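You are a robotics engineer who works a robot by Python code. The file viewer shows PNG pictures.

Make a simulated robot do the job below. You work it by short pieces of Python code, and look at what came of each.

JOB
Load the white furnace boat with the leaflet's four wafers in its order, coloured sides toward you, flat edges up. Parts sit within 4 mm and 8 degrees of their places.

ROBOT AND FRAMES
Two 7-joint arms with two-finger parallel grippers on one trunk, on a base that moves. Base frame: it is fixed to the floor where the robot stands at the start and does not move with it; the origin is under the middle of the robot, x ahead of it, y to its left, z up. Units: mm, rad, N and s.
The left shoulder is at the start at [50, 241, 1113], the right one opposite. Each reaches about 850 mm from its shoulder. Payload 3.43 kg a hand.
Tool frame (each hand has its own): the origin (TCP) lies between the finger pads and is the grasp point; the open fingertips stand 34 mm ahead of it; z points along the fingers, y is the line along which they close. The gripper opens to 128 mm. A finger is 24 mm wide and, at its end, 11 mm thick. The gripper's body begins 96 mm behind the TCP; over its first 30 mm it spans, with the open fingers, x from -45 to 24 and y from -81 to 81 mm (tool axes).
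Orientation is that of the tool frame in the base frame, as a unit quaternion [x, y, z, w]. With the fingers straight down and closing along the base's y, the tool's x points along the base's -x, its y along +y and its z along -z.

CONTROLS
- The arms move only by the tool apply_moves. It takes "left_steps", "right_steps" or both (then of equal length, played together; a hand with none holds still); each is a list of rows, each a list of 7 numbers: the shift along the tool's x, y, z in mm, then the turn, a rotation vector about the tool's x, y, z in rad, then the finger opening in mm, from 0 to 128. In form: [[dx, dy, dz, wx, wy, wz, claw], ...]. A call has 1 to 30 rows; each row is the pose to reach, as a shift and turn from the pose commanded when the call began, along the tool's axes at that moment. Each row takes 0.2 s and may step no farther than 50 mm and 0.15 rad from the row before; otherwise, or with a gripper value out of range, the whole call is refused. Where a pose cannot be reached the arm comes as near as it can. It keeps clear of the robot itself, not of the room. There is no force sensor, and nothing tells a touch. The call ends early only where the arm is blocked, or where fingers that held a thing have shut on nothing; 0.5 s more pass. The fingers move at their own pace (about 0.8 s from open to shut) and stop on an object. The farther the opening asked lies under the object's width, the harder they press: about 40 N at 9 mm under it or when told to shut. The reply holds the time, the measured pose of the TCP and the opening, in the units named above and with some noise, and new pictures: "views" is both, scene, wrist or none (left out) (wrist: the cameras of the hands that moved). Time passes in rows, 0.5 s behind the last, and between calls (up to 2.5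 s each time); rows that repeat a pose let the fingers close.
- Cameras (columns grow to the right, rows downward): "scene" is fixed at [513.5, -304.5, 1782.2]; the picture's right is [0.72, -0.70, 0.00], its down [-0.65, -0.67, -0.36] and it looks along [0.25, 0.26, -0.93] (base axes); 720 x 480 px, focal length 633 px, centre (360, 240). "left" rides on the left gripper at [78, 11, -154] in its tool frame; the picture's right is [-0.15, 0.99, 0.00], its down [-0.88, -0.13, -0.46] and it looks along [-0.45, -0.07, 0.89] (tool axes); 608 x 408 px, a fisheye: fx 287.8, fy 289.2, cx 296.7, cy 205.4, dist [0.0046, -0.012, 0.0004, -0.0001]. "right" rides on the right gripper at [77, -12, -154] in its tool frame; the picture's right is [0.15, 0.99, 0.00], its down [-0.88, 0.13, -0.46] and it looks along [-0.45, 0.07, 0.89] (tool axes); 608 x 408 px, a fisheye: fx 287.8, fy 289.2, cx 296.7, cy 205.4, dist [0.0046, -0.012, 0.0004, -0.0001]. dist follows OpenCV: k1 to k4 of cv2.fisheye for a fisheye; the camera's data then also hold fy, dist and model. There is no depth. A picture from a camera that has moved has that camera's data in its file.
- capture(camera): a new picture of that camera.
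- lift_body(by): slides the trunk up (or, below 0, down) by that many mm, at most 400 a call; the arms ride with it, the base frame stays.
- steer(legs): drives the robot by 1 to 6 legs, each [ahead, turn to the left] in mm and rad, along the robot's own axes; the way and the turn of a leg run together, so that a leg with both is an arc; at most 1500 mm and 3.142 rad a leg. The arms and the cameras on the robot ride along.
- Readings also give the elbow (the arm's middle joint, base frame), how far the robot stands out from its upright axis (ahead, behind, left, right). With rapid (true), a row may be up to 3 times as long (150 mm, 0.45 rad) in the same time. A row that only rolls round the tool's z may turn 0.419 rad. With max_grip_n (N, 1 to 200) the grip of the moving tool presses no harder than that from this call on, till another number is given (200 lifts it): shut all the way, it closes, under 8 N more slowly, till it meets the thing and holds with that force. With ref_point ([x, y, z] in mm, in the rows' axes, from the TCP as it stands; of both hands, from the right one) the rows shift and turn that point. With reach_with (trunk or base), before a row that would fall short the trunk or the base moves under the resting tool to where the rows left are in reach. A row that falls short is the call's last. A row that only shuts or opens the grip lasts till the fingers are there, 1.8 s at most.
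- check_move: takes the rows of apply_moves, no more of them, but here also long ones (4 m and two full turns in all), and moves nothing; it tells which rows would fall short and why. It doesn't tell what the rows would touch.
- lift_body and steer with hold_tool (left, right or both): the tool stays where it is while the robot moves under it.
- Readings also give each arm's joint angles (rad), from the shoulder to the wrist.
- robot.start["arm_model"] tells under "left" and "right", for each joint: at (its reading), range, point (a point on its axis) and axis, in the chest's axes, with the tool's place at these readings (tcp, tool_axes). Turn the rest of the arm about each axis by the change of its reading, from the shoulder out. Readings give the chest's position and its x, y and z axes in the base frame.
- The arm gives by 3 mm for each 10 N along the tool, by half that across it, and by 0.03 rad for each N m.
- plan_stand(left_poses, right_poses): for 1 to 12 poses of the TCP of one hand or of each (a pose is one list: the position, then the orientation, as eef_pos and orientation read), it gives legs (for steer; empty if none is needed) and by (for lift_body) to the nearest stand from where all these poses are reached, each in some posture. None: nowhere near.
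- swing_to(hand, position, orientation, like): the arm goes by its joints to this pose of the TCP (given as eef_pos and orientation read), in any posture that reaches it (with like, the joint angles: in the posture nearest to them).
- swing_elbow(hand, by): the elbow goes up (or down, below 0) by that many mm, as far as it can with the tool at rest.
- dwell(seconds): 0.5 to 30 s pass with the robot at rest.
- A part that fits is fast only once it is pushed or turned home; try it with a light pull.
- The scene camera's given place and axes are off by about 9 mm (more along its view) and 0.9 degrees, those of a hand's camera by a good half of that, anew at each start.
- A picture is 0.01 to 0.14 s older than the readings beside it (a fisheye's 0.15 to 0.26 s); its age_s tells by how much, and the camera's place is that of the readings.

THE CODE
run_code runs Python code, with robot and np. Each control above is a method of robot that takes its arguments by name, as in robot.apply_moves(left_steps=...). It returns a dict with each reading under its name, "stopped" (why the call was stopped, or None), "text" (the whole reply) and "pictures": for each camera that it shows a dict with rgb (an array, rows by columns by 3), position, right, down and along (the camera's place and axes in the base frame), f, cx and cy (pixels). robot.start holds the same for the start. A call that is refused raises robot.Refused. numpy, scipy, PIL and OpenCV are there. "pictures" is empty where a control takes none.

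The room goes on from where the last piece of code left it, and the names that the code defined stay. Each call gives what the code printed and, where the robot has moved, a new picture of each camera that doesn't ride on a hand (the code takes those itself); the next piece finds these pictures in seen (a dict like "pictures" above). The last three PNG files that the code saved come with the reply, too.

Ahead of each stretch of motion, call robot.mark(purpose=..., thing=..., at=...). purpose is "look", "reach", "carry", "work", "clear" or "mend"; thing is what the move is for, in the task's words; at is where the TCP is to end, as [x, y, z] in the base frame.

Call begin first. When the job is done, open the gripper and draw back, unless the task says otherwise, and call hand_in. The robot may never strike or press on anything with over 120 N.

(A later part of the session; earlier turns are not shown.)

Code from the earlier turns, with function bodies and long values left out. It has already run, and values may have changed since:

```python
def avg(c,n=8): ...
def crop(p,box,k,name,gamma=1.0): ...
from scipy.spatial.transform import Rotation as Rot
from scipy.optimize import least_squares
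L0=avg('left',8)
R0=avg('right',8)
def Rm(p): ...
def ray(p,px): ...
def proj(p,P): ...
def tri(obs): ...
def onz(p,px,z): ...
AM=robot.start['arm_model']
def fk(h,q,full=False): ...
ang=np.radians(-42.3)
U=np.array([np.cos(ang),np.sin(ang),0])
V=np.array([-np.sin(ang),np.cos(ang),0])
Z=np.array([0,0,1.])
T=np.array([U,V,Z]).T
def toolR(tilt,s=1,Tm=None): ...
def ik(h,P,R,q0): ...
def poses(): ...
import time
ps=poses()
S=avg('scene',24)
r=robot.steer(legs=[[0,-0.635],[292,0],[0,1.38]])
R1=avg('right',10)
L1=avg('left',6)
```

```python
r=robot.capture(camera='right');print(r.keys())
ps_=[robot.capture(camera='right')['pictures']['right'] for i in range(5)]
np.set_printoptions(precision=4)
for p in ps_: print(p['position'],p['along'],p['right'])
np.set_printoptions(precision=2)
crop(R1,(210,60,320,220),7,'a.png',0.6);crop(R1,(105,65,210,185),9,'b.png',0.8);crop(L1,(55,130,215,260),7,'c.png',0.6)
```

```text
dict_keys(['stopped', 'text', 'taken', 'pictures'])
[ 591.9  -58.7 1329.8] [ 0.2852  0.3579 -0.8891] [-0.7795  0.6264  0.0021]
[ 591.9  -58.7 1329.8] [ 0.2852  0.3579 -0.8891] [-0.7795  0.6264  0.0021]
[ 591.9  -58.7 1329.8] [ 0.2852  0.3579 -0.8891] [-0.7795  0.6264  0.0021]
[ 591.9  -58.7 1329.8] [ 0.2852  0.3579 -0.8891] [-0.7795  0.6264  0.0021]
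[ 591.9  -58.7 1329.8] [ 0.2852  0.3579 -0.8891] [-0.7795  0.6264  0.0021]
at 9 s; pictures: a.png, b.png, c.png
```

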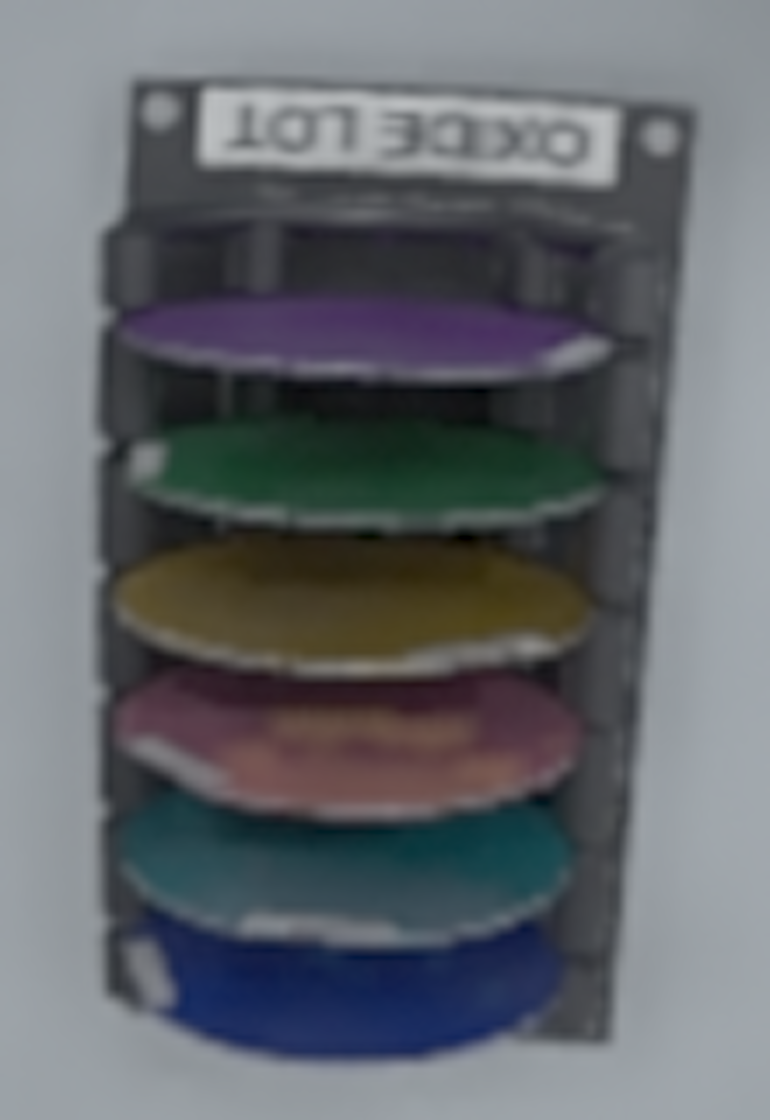

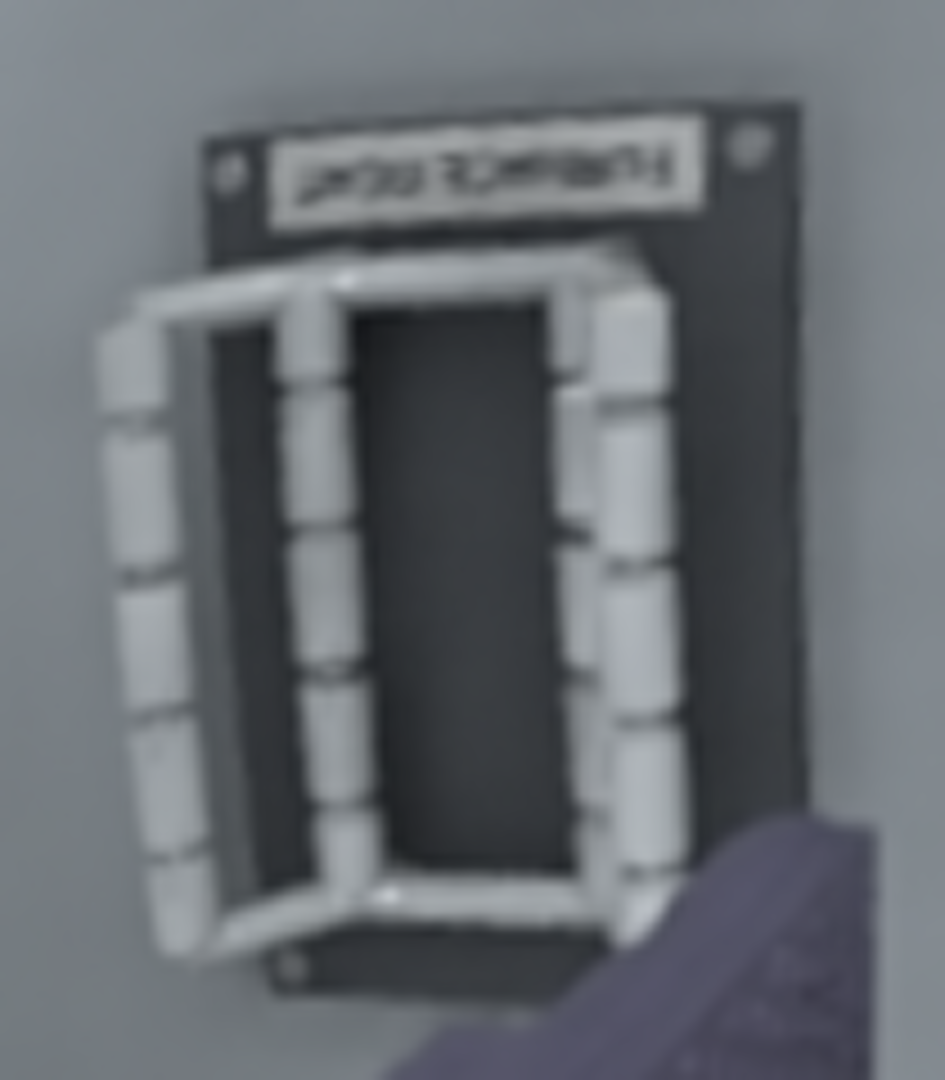

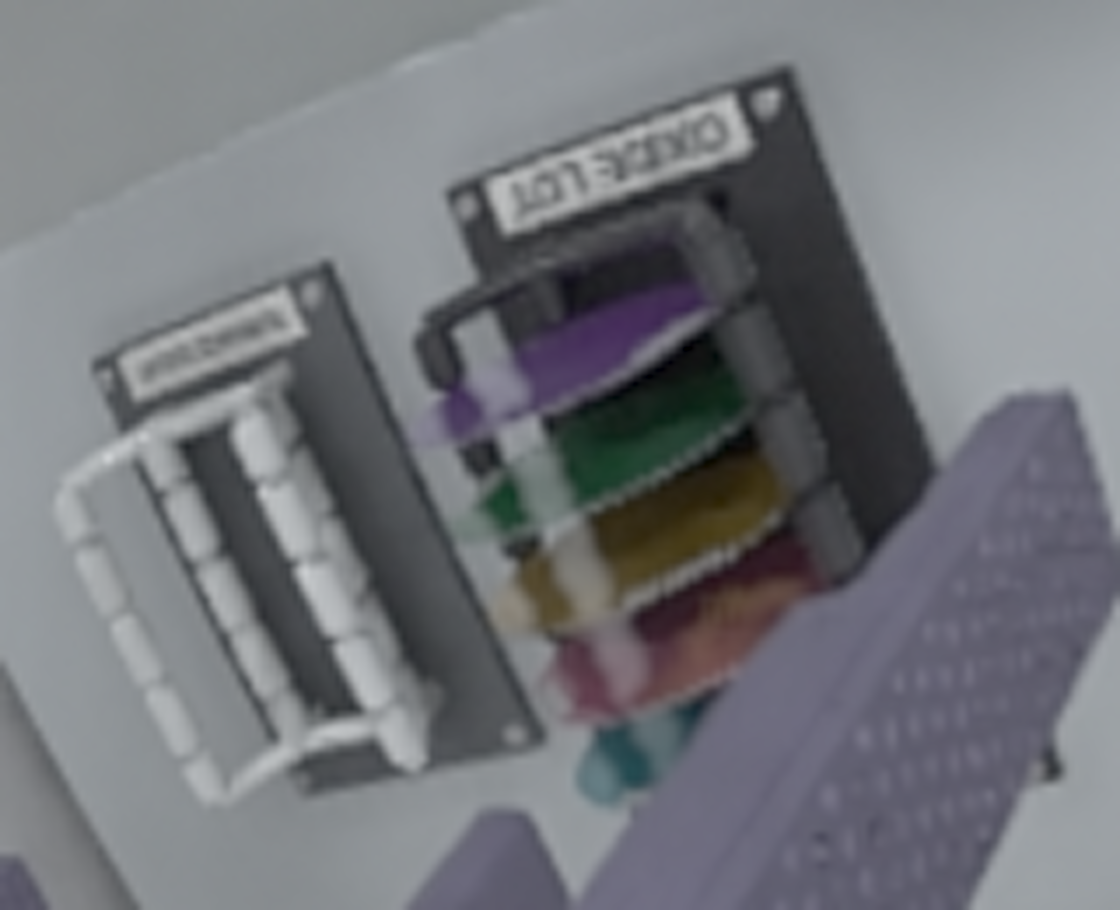

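```python
VIEWS={'S':(S,'scene'),'R0':(R0,'right'),'L0':(L0,'left'),'R1':(R1,'right'),'L1':(L1,'left')}
OBS={}
def add(view,org,k,d,sig=0.4):
    for n,v in d.items():
        if isinstance(v,list):
            for i,q in enumerate(v):
                if q is not None: OBS[(view,f'{n}{i}')]=(np.array(org)+np.array(q)/k-0.5,sig)
        else: OBS[(view,n)]=(np.array(org)+np.array(v)/k-0.5,sig)
add('S',(365,170),8,dict(bUL=[(195,652),(189,517),(183,377),(177,241)],bLL=[(303,709),(296,572),(288,436),(281,299)],bLR=[(617,699),(608,563),(597,428),(585,293)],bUR=[(756,641),(744,503),(731,362),(718,222)],
  bsFL=(171,948),bsFR=(766,931),bsBL=(128,156),blFL=(224,978),blFR=(719,962),blBL=(219,891),blBR=(712,877)))
add('S',(245,145),7,dict(lsFL=(116,1069),lsFR=(641,1053),llFL=(161,1096),llFR=(600,1081),llBL=(162,1013),llBR=(597,1000),mk=[(146,786),(561,654),(207,489),(494,362),(340,214),(543,155)]))
add('R1',(105,65),9,dict(bUL=[(633,403),(640,567),(647,721),(652,872)],bUR=[(134,422),(147,578),(162,715),(178,856)],bLR=[(313,382),(320,531),(333,674),(343,812)],bsFL=(749,145),bsFR=(229,174),bsBR=(292,966),blFL=(702,113),blFR=(269,141),blBL=(705,210),blBR=(274,230)))
add('R1',(210,60),7,dict(lsFL=(658,136),lsFR=(159,111),llFL=(621,108),llFR=(200,87),llBL=(614,186),llBR=(197,163),mk=[(577,353),(148,461),(478,652),(178,763),(320,927),(150,975)]))
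add('L1',(55,130),7,dict(lsFL=(768,103),lsFR=(467,206),llFL=(736,92),llFR=(485,178),llBL=(753,152),llBR=(503,236),bsFL=(312,294),bsFR=(107,378),bsBL=(516,736),bsBR=(303,778),blFL=(289,286),blFR=(118,356),blBL=(309,335),blBR=(138,402),bUL=[(274,480),(312,562),(348,638),(384,708)],bUR=[(84,546),(121,620),(157,692),(194,762)],bLR=[(175,487),(211,560),(245,631),(279,700)]),0.5)
add('R0',(250,220),7,dict(lsFL=(693,184),lsFR=(308,418),llFL=(651,186),llFR=(324,385),llBL=(690,232),llBR=(364,432),bsFL=(102,556),mk0=(783,520)))
add('L0',(190,240),7,dict(lsFL=(322,183),llFL=(298,194),llBL=(349,220)))
def corr(p,m,e=np.zeros(6)):
    R=Rm(p); u_,_,vt=np.linalg.svd(R);R=u_@vt
    q=dict(p); q['position']=p['position']+R@(m[:3]+e[:3]); R2=R@Rot.from_rotvec((m[3:]+e[3:])/1000).as_matrix()
    q['right'],q['down'],q['along']=R2.T; return q
def rackpt(o,loc):
    c,s=np.cos(o[2]/1000),np.sin(o[2]/1000)
    return T@np.array([o[0]+c*loc[0]-s*loc[1],o[1]+s*loc[0]+c*loc[1],loc[2]])
PAR=dict(scene=np.zeros(6),left=np.zeros(6),right=np.zeros(6),b=np.array([689,480,0.]),l=np.array([502,500,0.]),zp=np.array([862.]),rail=np.array([49,45,28,20.]),pitch=np.array([25.]),
  bs=np.array([54,-75,75.]),bl=np.array([45,-80,-62.]),ls=np.array([54,-110,110.]),ll=np.array([45,-115,-97.]))
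def point(n,P):
    if n[0] in 'bl' and n[1] in 'sl' and n[2] in 'FB':
        g=P[n[:2]];return rackpt(P[n[0]],[g[0]*(1 if n[3]=='R' else -1),g[1] if n[2]=='F' else g[2],P['zp'][0]+(1 if n[1]=='s' else 0)])
    if n[0] in 'bl' and n[1] in 'UL':
        a,h=P['rail'][:2] if n[1]=='U' else P['rail'][2:]
        i=int(n[3]); y=(i-1.5)*P['pitch'][0] if n[0]=='b' else (i-2.5)*P['pitch'][-1]
        return rackpt(P[n[0]],[a*(1 if n[2]=='R' else -1),y,P['zp'][0]+h])
    return T@P['p_'+n]
EXTRA=[]
def cams(P): return {v:corr(p,P[c],P['e_'+v]) for v,(p,c) in VIEWS.items()}
def solve(verbose=True):
    global PAR,CAM,SD
    for v in VIEWS: PAR.setdefault('e_'+v,np.zeros(6))
    for (v,n) in OBS:
        try: point(n,PAR)
        except KeyError: PAR['p_'+n]=T.T@tri([(cams(PAR)[vv],o[0]) for (vv,nn),o in OBS.items() if nn==n])[0]
    keys=list(PAR);idx=np.cumsum([0]+[len(PAR[k]) for k in keys]);x0=np.concatenate([PAR[k] for k in keys])
    un=lambda x:{k:x[idx[i]:idx[i+1]] for i,k in enumerate(keys)}
    byv={v:[(n,o) for (vv,n),o in OBS.items() if vv==v] for v in VIEWS}
    names={n for v,n in OBS}
    def f(x):
        P=un(x);C=cams(P);res=[];pt={n:point(n,P) for n in names}
        for v,l in byv.items():
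            if l: res.append(((proj(C[v],np.array([pt[n] for n,o in l]))-np.array([o[0] for n,o in l]))/np.array([o[1] for n,o in l])[:,None]).ravel())
            res.append(P['e_'+v]/(np.array([.5,.5,.5,1.5,1.5,1.5]) if VIEWS[v][1]!='scene' else 0.01))
        res+= [P['scene']/np.array([6,6,10,10,10,10]),P['left']/np.array([3,3,5,6,6,6]),P['right']/np.array([3,3,5,6,6,6]),(x-x0)/300]
        for g in EXTRA: res.append(g(P,C))
        return np.concatenate(res)
    s=least_squares(f,x0,loss='soft_l1',f_scale=2,max_nfev=30)
    PAR=un(s.x);CAM=cams(PAR);SD=un(np.sqrt(np.diag(np.linalg.inv(s.jac.T@s.jac))))
    if verbose:
        for k in keys: print(k,PAR[k],'+-',SD[k] if k[:2]!='e_' else '')
    for v,l in byv.items():
        if l:
            e=np.array([proj(CAM[v],point(n,PAR))[0]-o[0] for n,o in l]);print(v,'rms',np.sqrt((e**2).mean()).round(2),[(l[i][0],e[i].round(1)) for i in range(len(l)) if abs(e[i]).max()>2.5*l[i][1][1]])
solve()
```

```text
scene [  8.69   0.29  -4.09 -10.29   8.88  13.81] +- [5.26 4.29 5.87 4.66 5.22 4.21]
left [ 2.48 -0.4  -4.83  0.61 -1.    5.22] +- [1.97 2.3  3.83 3.76 3.81 4.28]
right [ 3.41  1.33  8.49 -1.67  3.96 -5.84] +- [2.93 2.15 3.85 3.32 3.89 4.25]
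b [706.56 466.64 -13.8 ] +- [5.13 2.88 4.55]
l [517.88 489.79 -14.7 ] +- [  4.22 150.     5.25]
zp [856.81] +- [5.64]
rail [51.91 47.53 29.97 16.14] +- [0.52 0.65 0.36 0.69]
pitch [28.14] +- [0.28]
bs [ 56.86 -84.34  81.96] +- [0.59 0.86 0.86]
bl [ 47.21 -89.96 -72.43] +- [0.5  0.91 0.78]
ls [  56.64 -112.96  110.  ] +- [  0.54 150.01 300.  ]
ll [  47.67 -118.42 -100.61] +- [  0.44 150.01 150.01]
e_S [ 0.  0. -0. -0.  0.  0.] +- 
e_R0 [-0.07 -0.03  0.13  0.12 -0.23 -0.48] +- 
e_L0 [ 0.1   0.12 -0.01 -0.6   0.48 -0.21] +- 
e_R1 [ 0.16  0.07 -0.06 -0.23  0.47  0.14] +- 
e_L1 [-0.04 -0.13 -0.03  0.64 -0.55  0.51] +- 
p_mk0 [474.69 418.67 926.28] +- [3.17 1.99 5.33]
p_mk1 [560.48 445.33 921.43] +- [3.86 2.48 6.16]
p_mk2 [489.91 475.33 946.43] +- [3.29 2.71 6.89]
p_mk3 [549.38 501.27 946.67] +- [3.77 2.89 6.34]
p_mk4 [518.8  530.78 957.99] +- [3.54 3.29 6.79]
p_mk5 [560.11 557.01 930.57] +- [3.94 3.44 6.62]
S rms 0.21 []
R0 rms 0.38 []
L0 rms 0.36 []
R1 rms 0.23 []
L1 rms 0.28 []
at 9 s; pictures: none, as the robot has not moved
```

```python
cmdP=np.array([639.0,4.3,1175.6]);cmdR=Rot.from_quat([-0.365,0.931,0.001,0.001]).as_matrix();cmdW=128.
def rows_of(path):
    return [[*map(float,cmdR.T@(P-cmdP)),*map(float,Rot.from_matrix(cmdR.T@R).as_rotvec()),float(w)] for P,R,w in path]
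def steps(path):
    pp=[(cmdP,cmdR,0)]+path
    return np.array([(np.linalg.norm(b[0]-a[0]),Rot.from_matrix(a[1].T@b[1]).magnitude()) for a,b in zip(pp,pp[1:])])
sm=lambda s:(1-np.cos(np.pi*np.clip(s,0,1)))/2
def slerp(A,B,s): return A@Rot.from_rotvec(s*Rot.from_matrix(A.T@B).as_rotvec()).as_matrix()
def line(P,R,w,n,start=None):
    P0,R0_,w0=start or (cmdP,cmdR,cmdW)
    return [(P0+(P-P0)*sm(i/n),slerp(R0_,R,sm(i/n)),w) for i in range(1,n+1)]
LOG=[]
def go(path,**kw):
    global cmdP,cmdR,cmdW,last,mP,mR
    last=robot.apply_moves(right_steps=rows_of(path),**kw)
    cmdP,cmdR,cmdW=path[-1]
    mP=np.array(last['right_eef_pos']);mR=Rot.from_quat(last['right_orientation']).as_matrix()
    LOG.append((cmdP,cmdR,mP,mR))
    print('t',last['time'],'stopped',last['stopped'],'uvz',T.T@mP,'dP',T.T@(mP-cmdP),'dR mrad',1000*T.T@Rot.from_matrix(mR@cmdR.T).as_rotvec(),'w',last['right_width'],'q',last['right_joint angles'],'elbow',T.T@np.array(last['right_elbow']),'chest',last['chest position'])
    if last['stopped']: print(last['text'])
    return last
def rad(t): return np.array([np.sin(np.radians(t)),0,np.cos(np.radians(t))])
g=-25
path=line(T@(np.array([518,475,914])+rad(g)*165),toolR(g),14,18)
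path=[(P,R,128+(14-128)*sm((i+1)/12)) if i<10 else (P,R,14) for i,(P,R,w) in enumerate(path)]
print(steps(path).max(0),[round(p[2]) for p in path])
print(robot.check_move(right_steps=rows_of(path))['text'])
S1=avg('scene',8)
crop(S1,(110,90,330,210),6,'a.png',0.6);crop(R1,(60,140,230,290),7,'b.png',0.6);crop(R1,(360,170,520,320),7,'c.png',0.6)
print(T.T@np.array([411.6,156.1,1209.6]))
```

```text
[10.55  0.13] [126, 120, 111, 100, 86, 71, 56, 43, 31, 22, 14, 14, 14, 14, 14, 14, 14, 14]
every row is in reach
[ 199.37  392.47 1209.6 ]
at 9 s; pictures: scene, a.png, b.png, c.png
```

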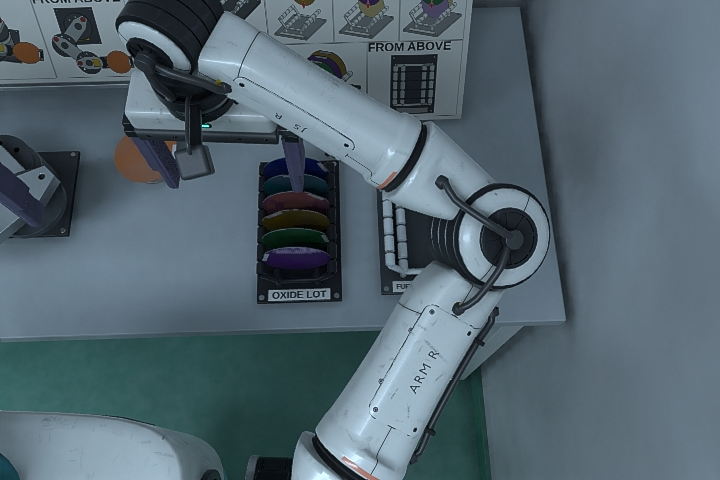

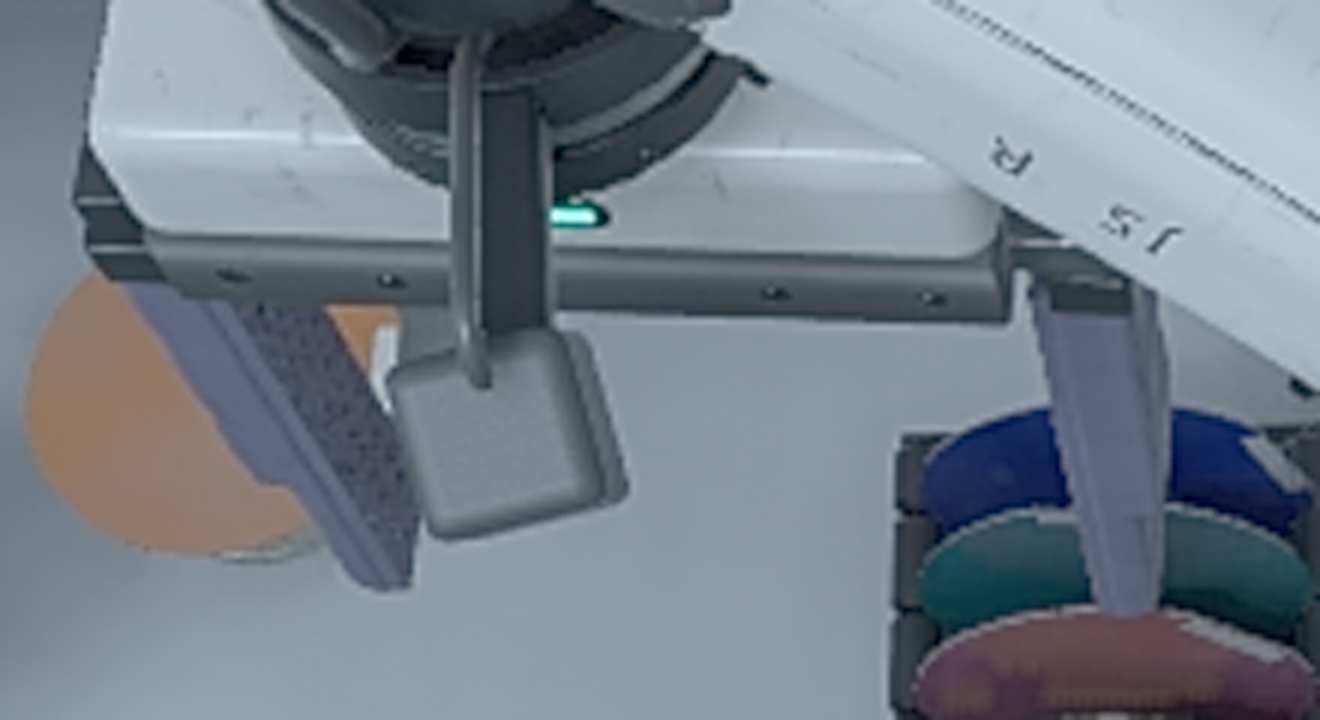

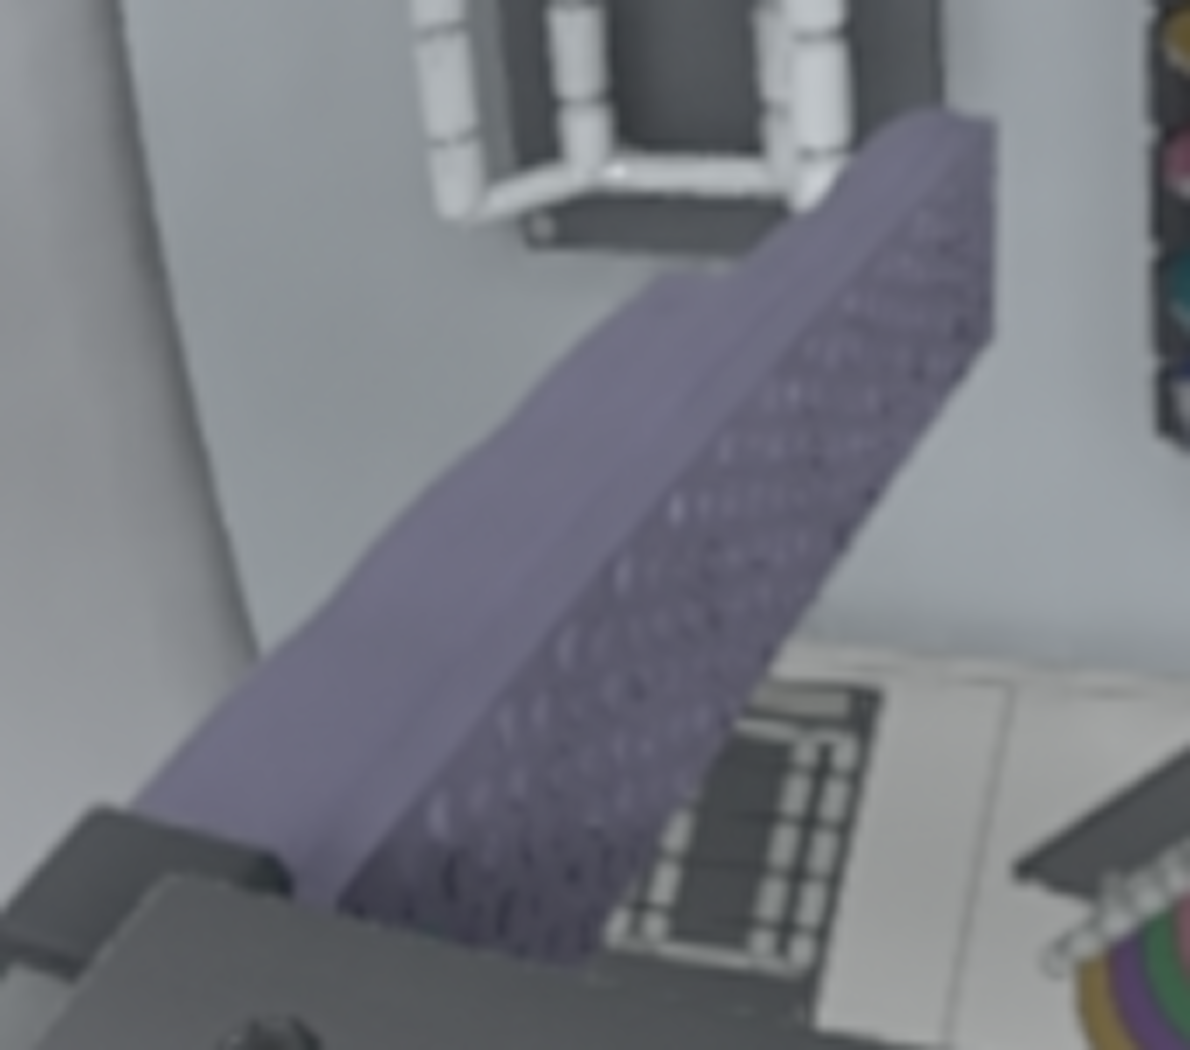

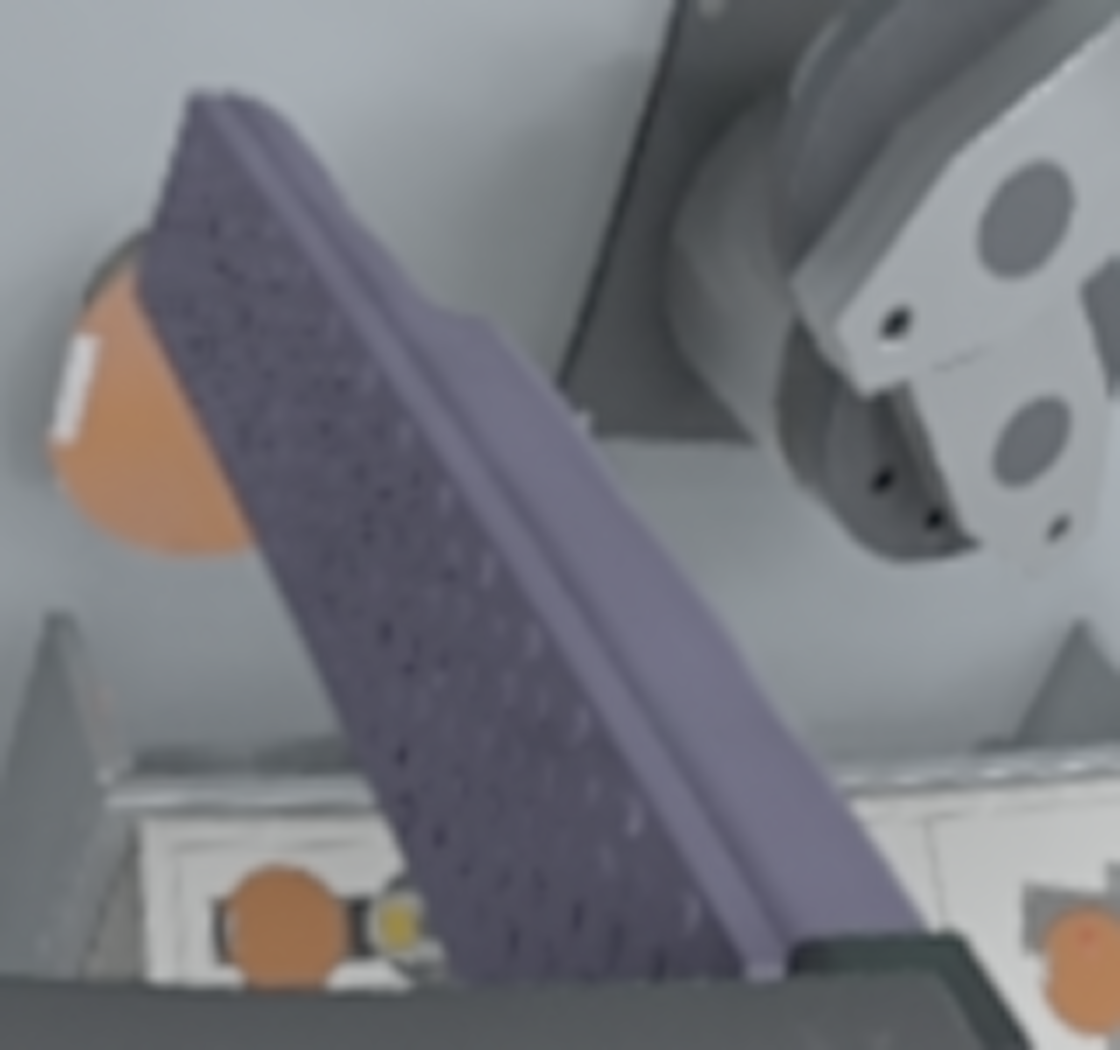

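```python
g=-22
path=line(T@(np.array([518,475,914])+rad(g)*135),Rot.from_euler('z',-0.0145).as_matrix()@toolR(g),16,17)
path=[(P,R,128+(16-128)*sm((i+1)/10)) if i<8 else (P,R,16) for i,(P,R,w) in enumerate(path)]
print(steps(path).max(0))
lrows=[[0,float(160*sm((i+1)/10)),0,0,0,0,128] for i in range(len(path))]
c=robot.check_move(right_steps=rows_of(path),left_steps=lrows)['text'];print(c)
if 'every row' in c:
    robot.mark(purpose='reach',thing='yellow wafer',at=list(map(float,path[-1][0])))
    go(path,left_steps=lrows);print(last['text'])
    R2=avg('right',12);L2=avg('left',8);R2['tool']=(mP,mR)
    crop(R2,(0,0,608,408),2,'a.png',0.8);crop(L2,(0,0,608,408),2,'b.png',0.8)
```

```text
[13.17  0.14]
every row is in reach
t 12.7 stopped None uvz [ 467.62  474.04 1038.2 ] dP [ 0.19 -0.96 -0.97] dR mrad [-0.71  2.82 -0.44] w 16.0 q [1.962, 0.326, -1.894, 1.634, -1.361, 1.719, -0.424] elbow [ 640.33  334.16 1310.2 ] chest [236.5, -172.9, 1202.5]
time: 12.7
left_eef_pos: [303.5, 272.3, 1209.3]
left_orientation: [-0.365, 0.931, 0.001, 0.0]
left_width: 128.0
left_joint angles: [2.313, 1.023, -1.653, 1.888, 2.135, -1.958, 0.962]
left_elbow: [32.7, 314.2, 1321.9]
right_eef_pos: [664.9, 35.9, 1038.2]
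right_orientation: [0.361, 0.913, -0.07, 0.176]
right_width: 16.0
right_joint angles: [1.962, 0.326, -1.894, 1.634, -1.361, 1.719, -0.424]
right_elbow: [698.5, -183.8, 1310.2]
left joints allow a turn about the tool's z of: [4.014, -2.094]
right joints allow a turn about the tool's z of: [3.665, -2.443]
trunk travel left (down, up): [-374.0, 27.0]
robot x, y, heading: [237.2, -174.0, 0.752]
stands out: [521.0, 280.0, 559.0, 387.0]
chest position: [236.5, -172.9, 1202.5]
chest axes: [[0.7318, 0.6815, -0.0001], [-0.6815, 0.7318, 0.0], [0.0001, 0.0001, 1.0]]
at 13 s; pictures: scene, a.png, b.png
```

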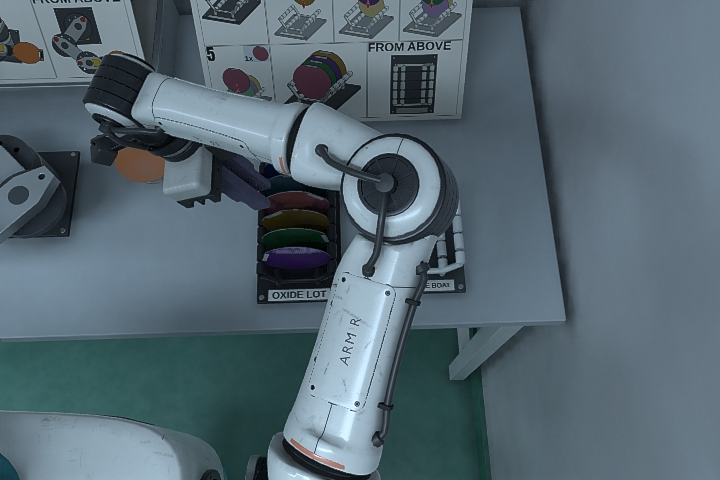

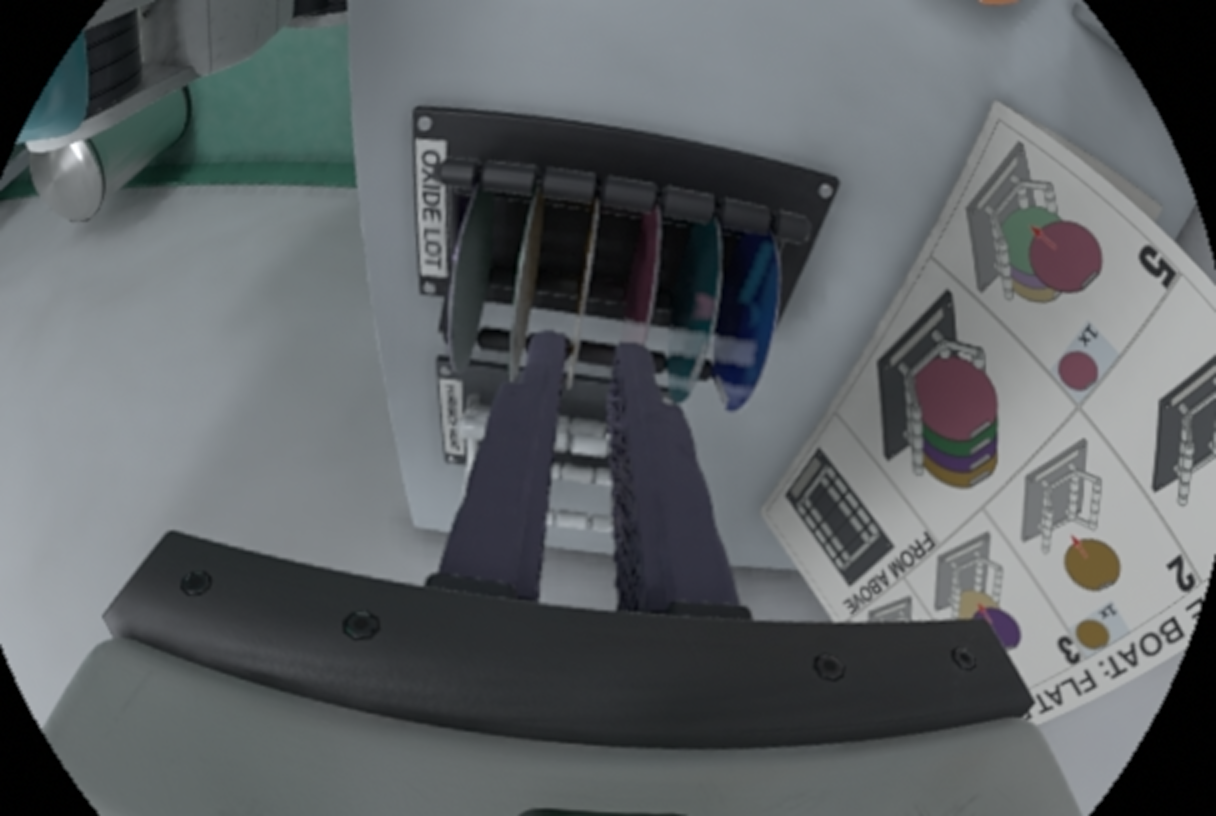

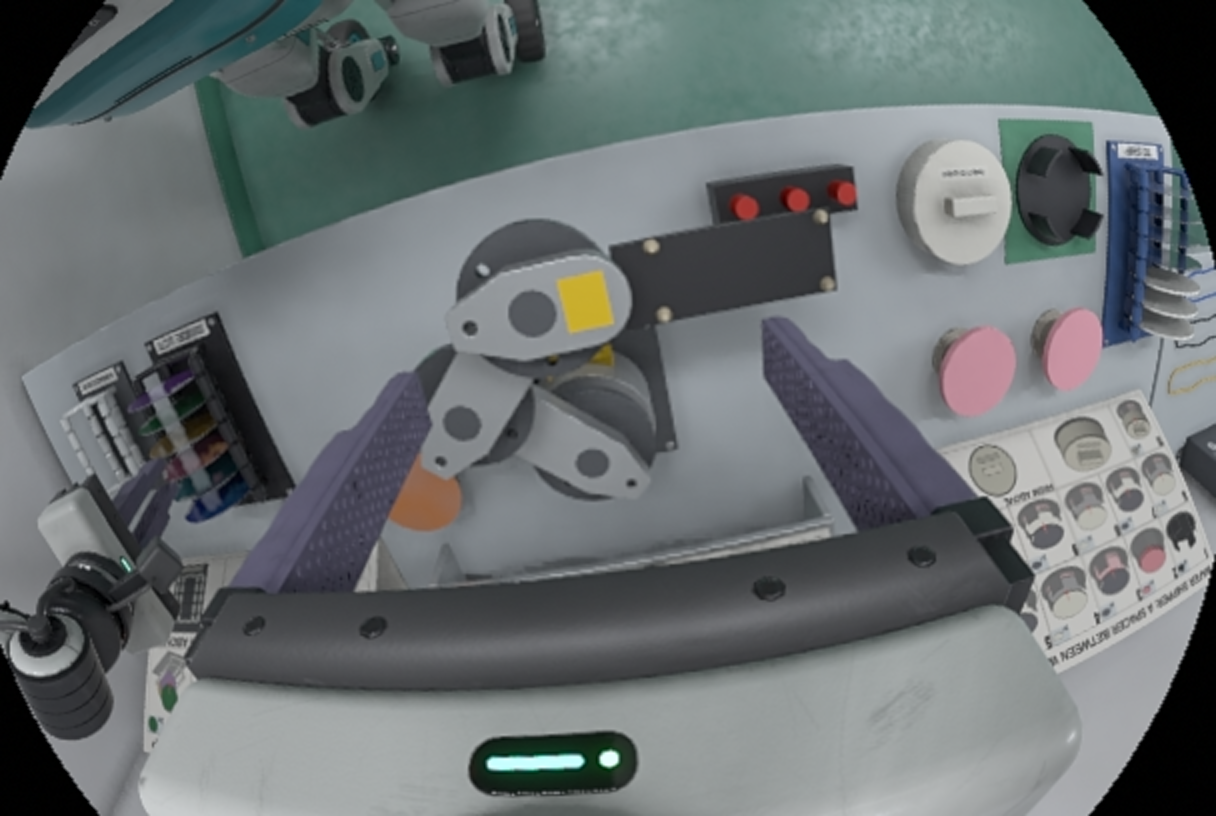

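```python
crop(R2,(195,40,325,200),8,'a.png',0.55);crop(R2,(290,60,430,210),8,'b.png',0.55);crop(R2,(210,150,360,310),8,'c.png',0.6)
```

```text
at 13 s; pictures: a.png, b.png, c.png
```

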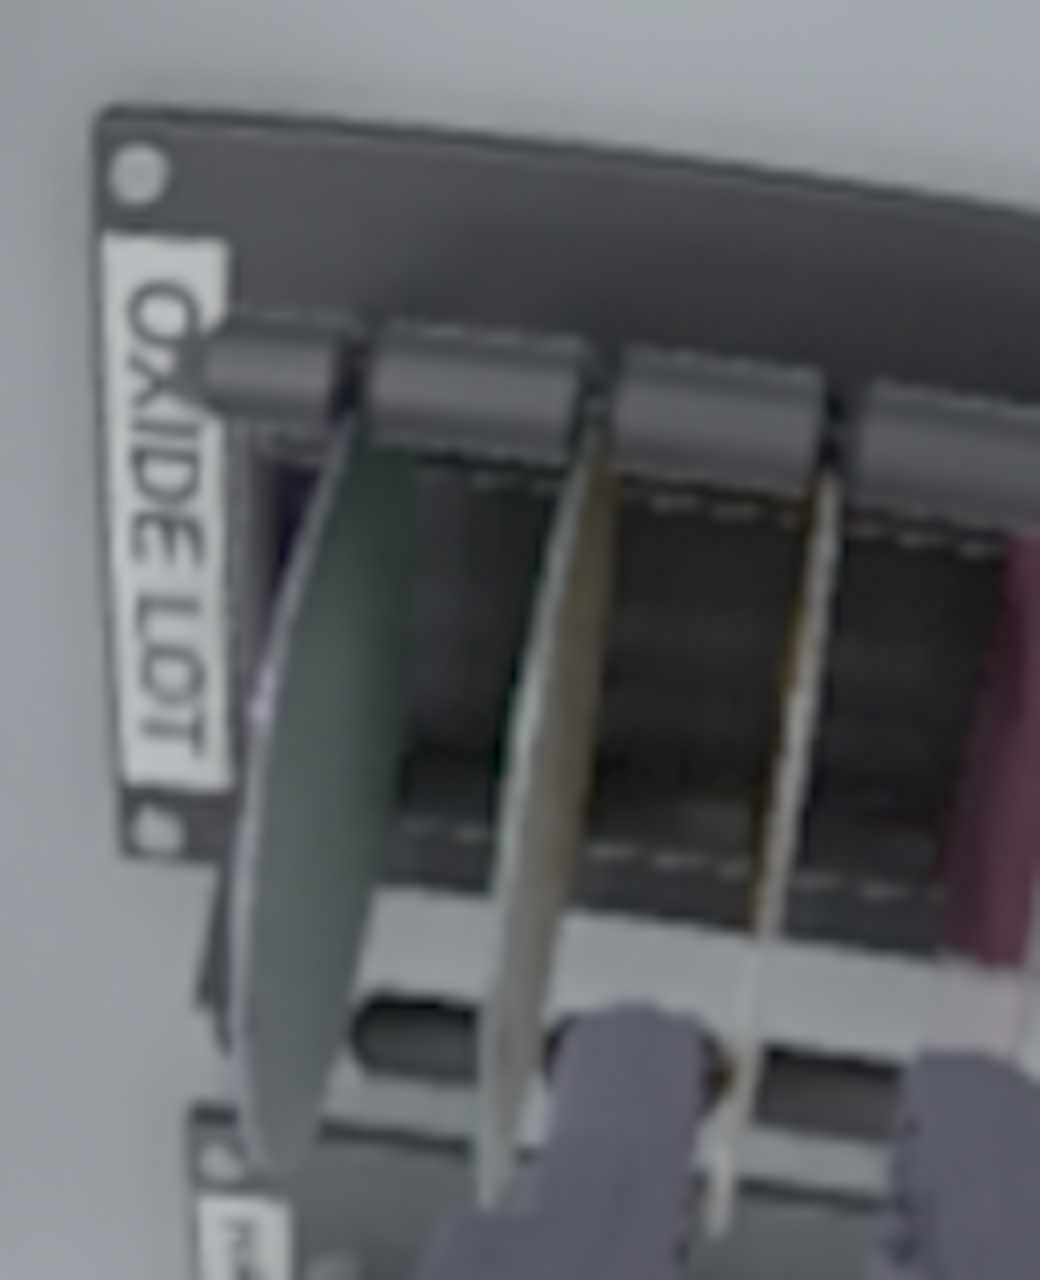

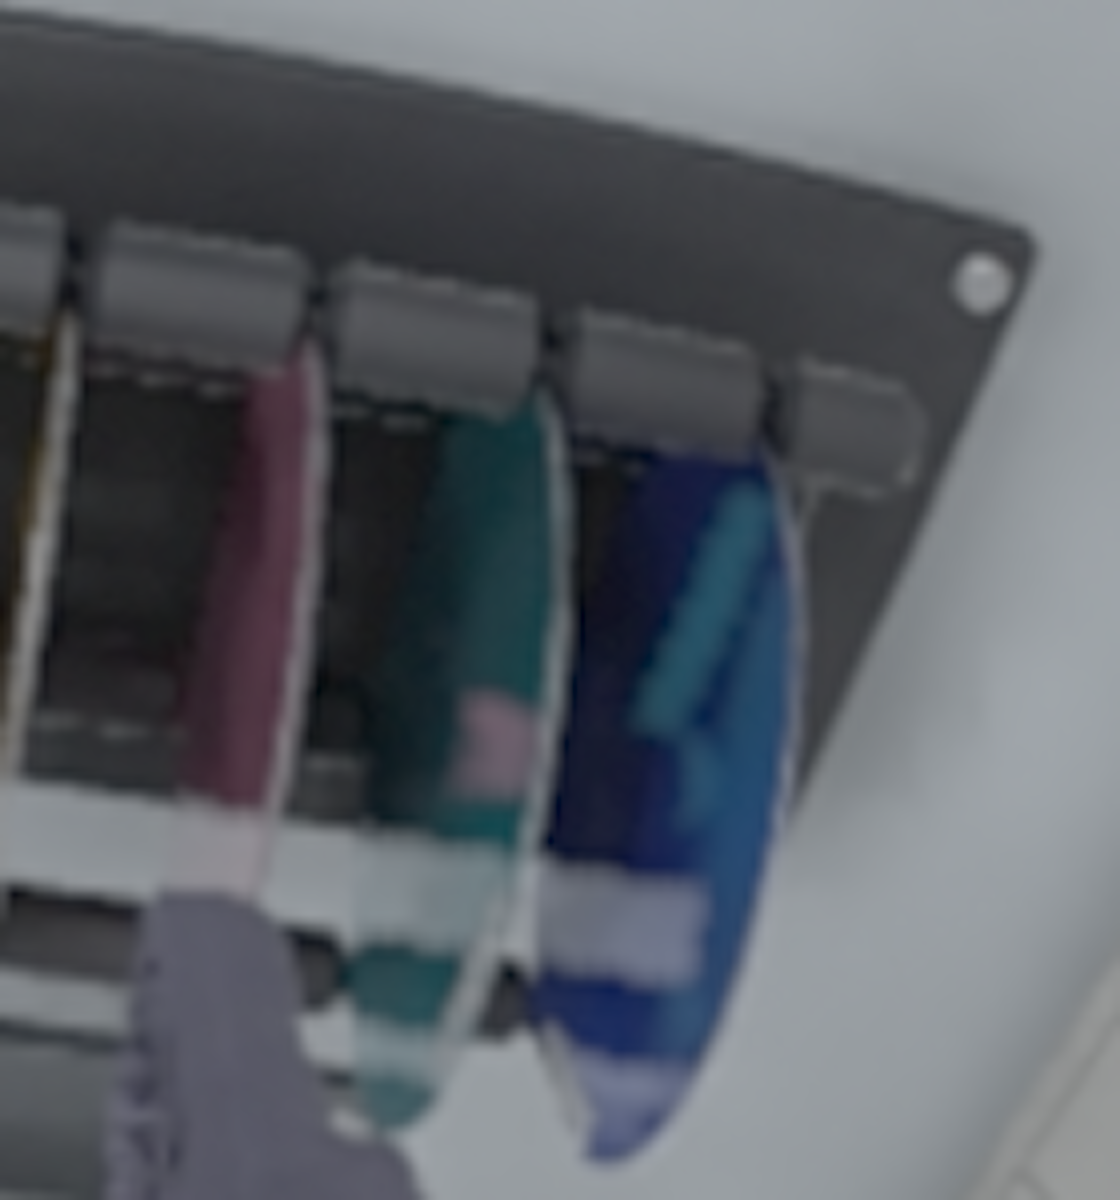

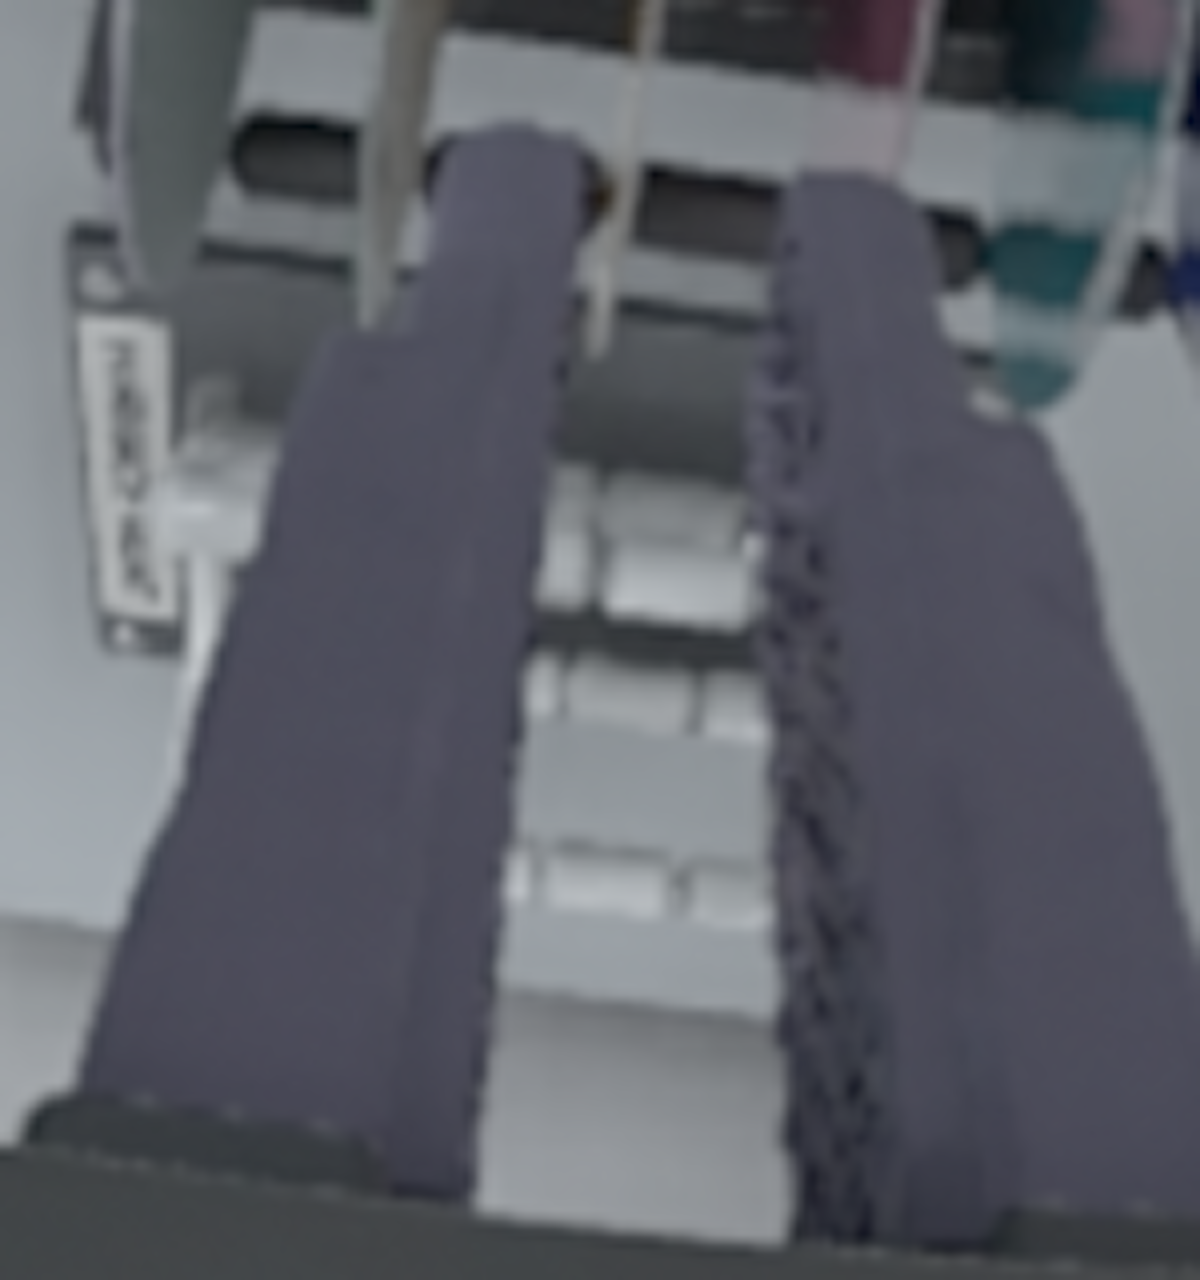

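```python
VIEWS['R2']=(R2,'right')
add('R2',(195,40),8,dict(lsFL=(139,173),lsFR=(158,829),llFL=(103,235),llBL=(228,241),llFR=(127,787),lUL=[(352,372),(598,394),(840,426)]))
add('R2',(290,60),8,dict(lUL3=(318,306),lUL4=(552,353),lUL5=(772,405),lsBL=(983,285)))
add('R2',(210,150),8,dict(bsFL=(103,282),bsFR=(123,635),blFL=(79,317),blBL=(171,322),blFR=(104,617),bUL1=(598,583),bLR1=(562,688),bLR2=(699,702),bUR1=(537,880),bUR2=(680,893)))
R0['tool']=(np.array([415.5,-145.3,1086.8]),Rot.from_quat([0.001,1,0,0.001]).as_matrix())
R1['tool']=(np.array([639.0,4.3,1175.6]),Rot.from_quat([-0.365,0.931,0.001,0.001]).as_matrix())
def nominal():
    vs=[p for p,c in VIEWS.values() if c=='right']
    Rs=Rot.from_matrix([p['tool'][1].T@Rm(p) for p in vs]);Rn=Rs.mean().as_matrix()
    pos=[(Rm(p)@Rn.T).T@(p['position']-p['tool'][0]) for p in vs]
    q={k:R2[k] for k in ['f','fy','cx','cy','dist','model']};q['position']=np.mean(pos,0);q['right'],q['down'],q['along']=Rn.T
    return q,np.array(pos),1000*(Rs*Rot.from_matrix(Rn).inv()).as_rotvec()
CT,a_,b_=nominal();print(a_,b_)
FO=[]
def addf(n,s,w,org,k,q,sig=0.5): FO.append((n,s,w,np.array(org)+np.array(q)/k-0.5,sig))
addf('tp',-1,128,(60,140),7,(997,122));addf('tp',1,128,(360,170),7,(190,92));addf('tm',-1,128,(60,140),7,(994,338));addf('tm',1,128,(360,170),7,(133,283))
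addf('st',-1,128,(60,140),7,(662,274));addf('st',1,128,(360,170),7,(487,317))
addf('tp',-1,16,(210,150),8,(587,135));addf('tp',1,16,(210,150),8,(785,172));addf('tm',1,16,(210,150),8,(750,385),1);addf('st',-1,16,(210,150),8,(327,326));addf('st',1,16,(210,150),8,(1036,425))
PAR['fing']=np.array([11.,10,18,-5])
def fres(P,C):
    c=corr(CT,P['right']);g=P['fing'];pts=[]
    for n,s,w,px,sig in FO: pts.append(dict(tp=[g[0],s*w/2,34],tm=[-g[0],s*w/2,34],st=[g[1],s*(w/2+g[2]),g[3]])[n])
    return ((proj(c,np.array(pts))-np.array([o[3] for o in FO]))/np.array([o[4] for o in FO])[:,None]).ravel()
solve(False);print('without fingers',PAR['right'],PAR['b'],PAR['l'],PAR['zp'],fres(PAR,CAM).reshape(-1,2).T)
EXTRA[:]=[fres];solve();print(fres(PAR,CAM).reshape(-1,2).T,corr(CT,PAR['right'])['position'])
```

```text
[[  76.54  -12.64 -153.89]
 [  76.95  -13.97 -154.42]
 [  76.99  -10.78 -153.5 ]] [[-1.43 -0.19  0.11]
 [-0.62 -0.05  0.56]
 [ 2.05  0.24 -0.66]]
S rms 0.24 []
R0 rms 0.39 [('bsFL', array([0.1, 1. ]))]
L0 rms 0.35 []
R1 rms 0.31 [('bLR0', array([0.1, 1.1]))]
L1 rms 0.28 []
R2 rms 4.96 [('bsFL', array([0.6, 1. ])), ('bsFR', array([1.9, 2.5])), ('blBL', array([0.5, 1.2])), ('blFR', array([1.1, 0.6])), ('bUL1', array([-17.6,  -3.2])), ('bLR1', array([-13.4,  -0.6])), ('bLR2', array([-13.7,  -0.1])), ('bUR1', array([-13.2,  -1.4])), ('bUR2', array([-14.3,  -0.8]))]
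without fingers [ 5.07  1.87  9.1   1.73 -1.76 -4.05] [707.48 466.04 -15.18] [518.78 486.37 -18.15] [857.58] [[ -4.27  -3.59  -4.62  -3.5   -7.12  -1.17  -2.69  -4.28  -2.9  -11.69   0.85]
 [-10.53  -9.17 -12.42  -7.68 -16.66 -11.71  -8.96 -11.36  -2.42 -16.06 -14.38]]
scene [  6.1    0.97  -8.58 -13.51  12.98  17.24] +- [4.43 4.13 2.76 4.31 4.66 2.42]
left [ 2.93 -1.85 -5.3   2.59 -3.27  8.77] +- [1.79 2.18 2.48 3.62 3.58 2.99]
right [ 3.43 -1.4   8.88  1.55 -1.09  0.51] +- [0.48 0.5  0.56 2.35 2.44 1.61]
b [708.59 463.67 -18.85] +- [1.47 0.94 2.86]
l [519.02 484.68 -21.13] +- [0.94 0.69 2.79]
zp [853.7] +- [1.39]
rail [52.44 47.37 30.29 15.6 ] +- [0.25 0.47 0.25 0.56]
pitch [28.22] +- [0.14]
bs [ 57.26 -85.9   81.77] +- [0.36 0.49 0.61]
bl [ 47.62 -91.41 -73.58] +- [0.3  0.5  0.46]
ls [  56.65 -111.19  110.97] +- [0.29 0.61 0.79]
ll [  47.78 -116.61  -98.69] +- [0.23 0.63 0.59]
e_S [ 0.  0. -0. -0.  0.  0.] +- 
e_R0 [ 0.08  0.07  0.04 -0.44  0.34 -0.68] +- 
e_L0 [-0.07  0.06 -0.04 -0.36 -0.37  0.03] +- 
e_R1 [ 0.64  0.61 -0.34 -1.38  2.   -2.1 ] +- 
e_L1 [ 0.14 -0.11 -0.01  0.52  0.17  0.41] +- 
p_mk0 [475.12 416.06 923.41] +- [0.79 0.87 1.67]
p_mk1 [561.33 442.37 919.15] +- [1.08 1.17 3.31]
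p_mk2 [490.6  472.46 945.29] +- [0.87 1.75 4.71]
p_mk3 [550.37 498.43 944.91] +- [1.09 1.61 3.69]
p_mk4 [519.8  527.9  956.76] +- [0.99 2.18 4.44]
p_mk5 [561.47 554.31 928.52] +- [1.21 2.05 3.91]
fing [10.92  9.99 16.   -7.03] +- [0.2  0.47 0.29 0.9 ]
e_R2 [-0.34 -0.05  1.43  0.79 -1.69  1.61] +- 
S rms 0.23 []
R0 rms 0.4 [('bsFL', array([0.2, 1.1]))]
L0 rms 0.35 []
R1 rms 0.3 [('bLR0', array([-0. ,  1.1]))]
L1 rms 0.28 []
R2 rms 4.99 [('bsFL', array([0.6, 1.1])), ('bsFR', array([1.8, 2.4])), ('blBL', array([0.5, 1.2])), ('bUL1', array([-17.6,  -3.3])), ('bLR1', array([-13.5,  -0.7])), ('bLR2', array([-13.8,  -0.2])), ('bUR1', array([-13.3,  -1.6])), ('bUR2', array([-14.3,  -1. ]))]
[[-0.8   0.13 -0.86  0.31  0.01 -0.12  1.46 -0.11 -0.75 -0.04  0.09]
 [-0.01 -0.28 -2.55  0.36 -0.62  0.44  1.24 -1.37  2.16  0.61 -0.44]] [  74.57   -8.65 -145.39]
at 13 s; pictures: none, as the robot has not moved
```

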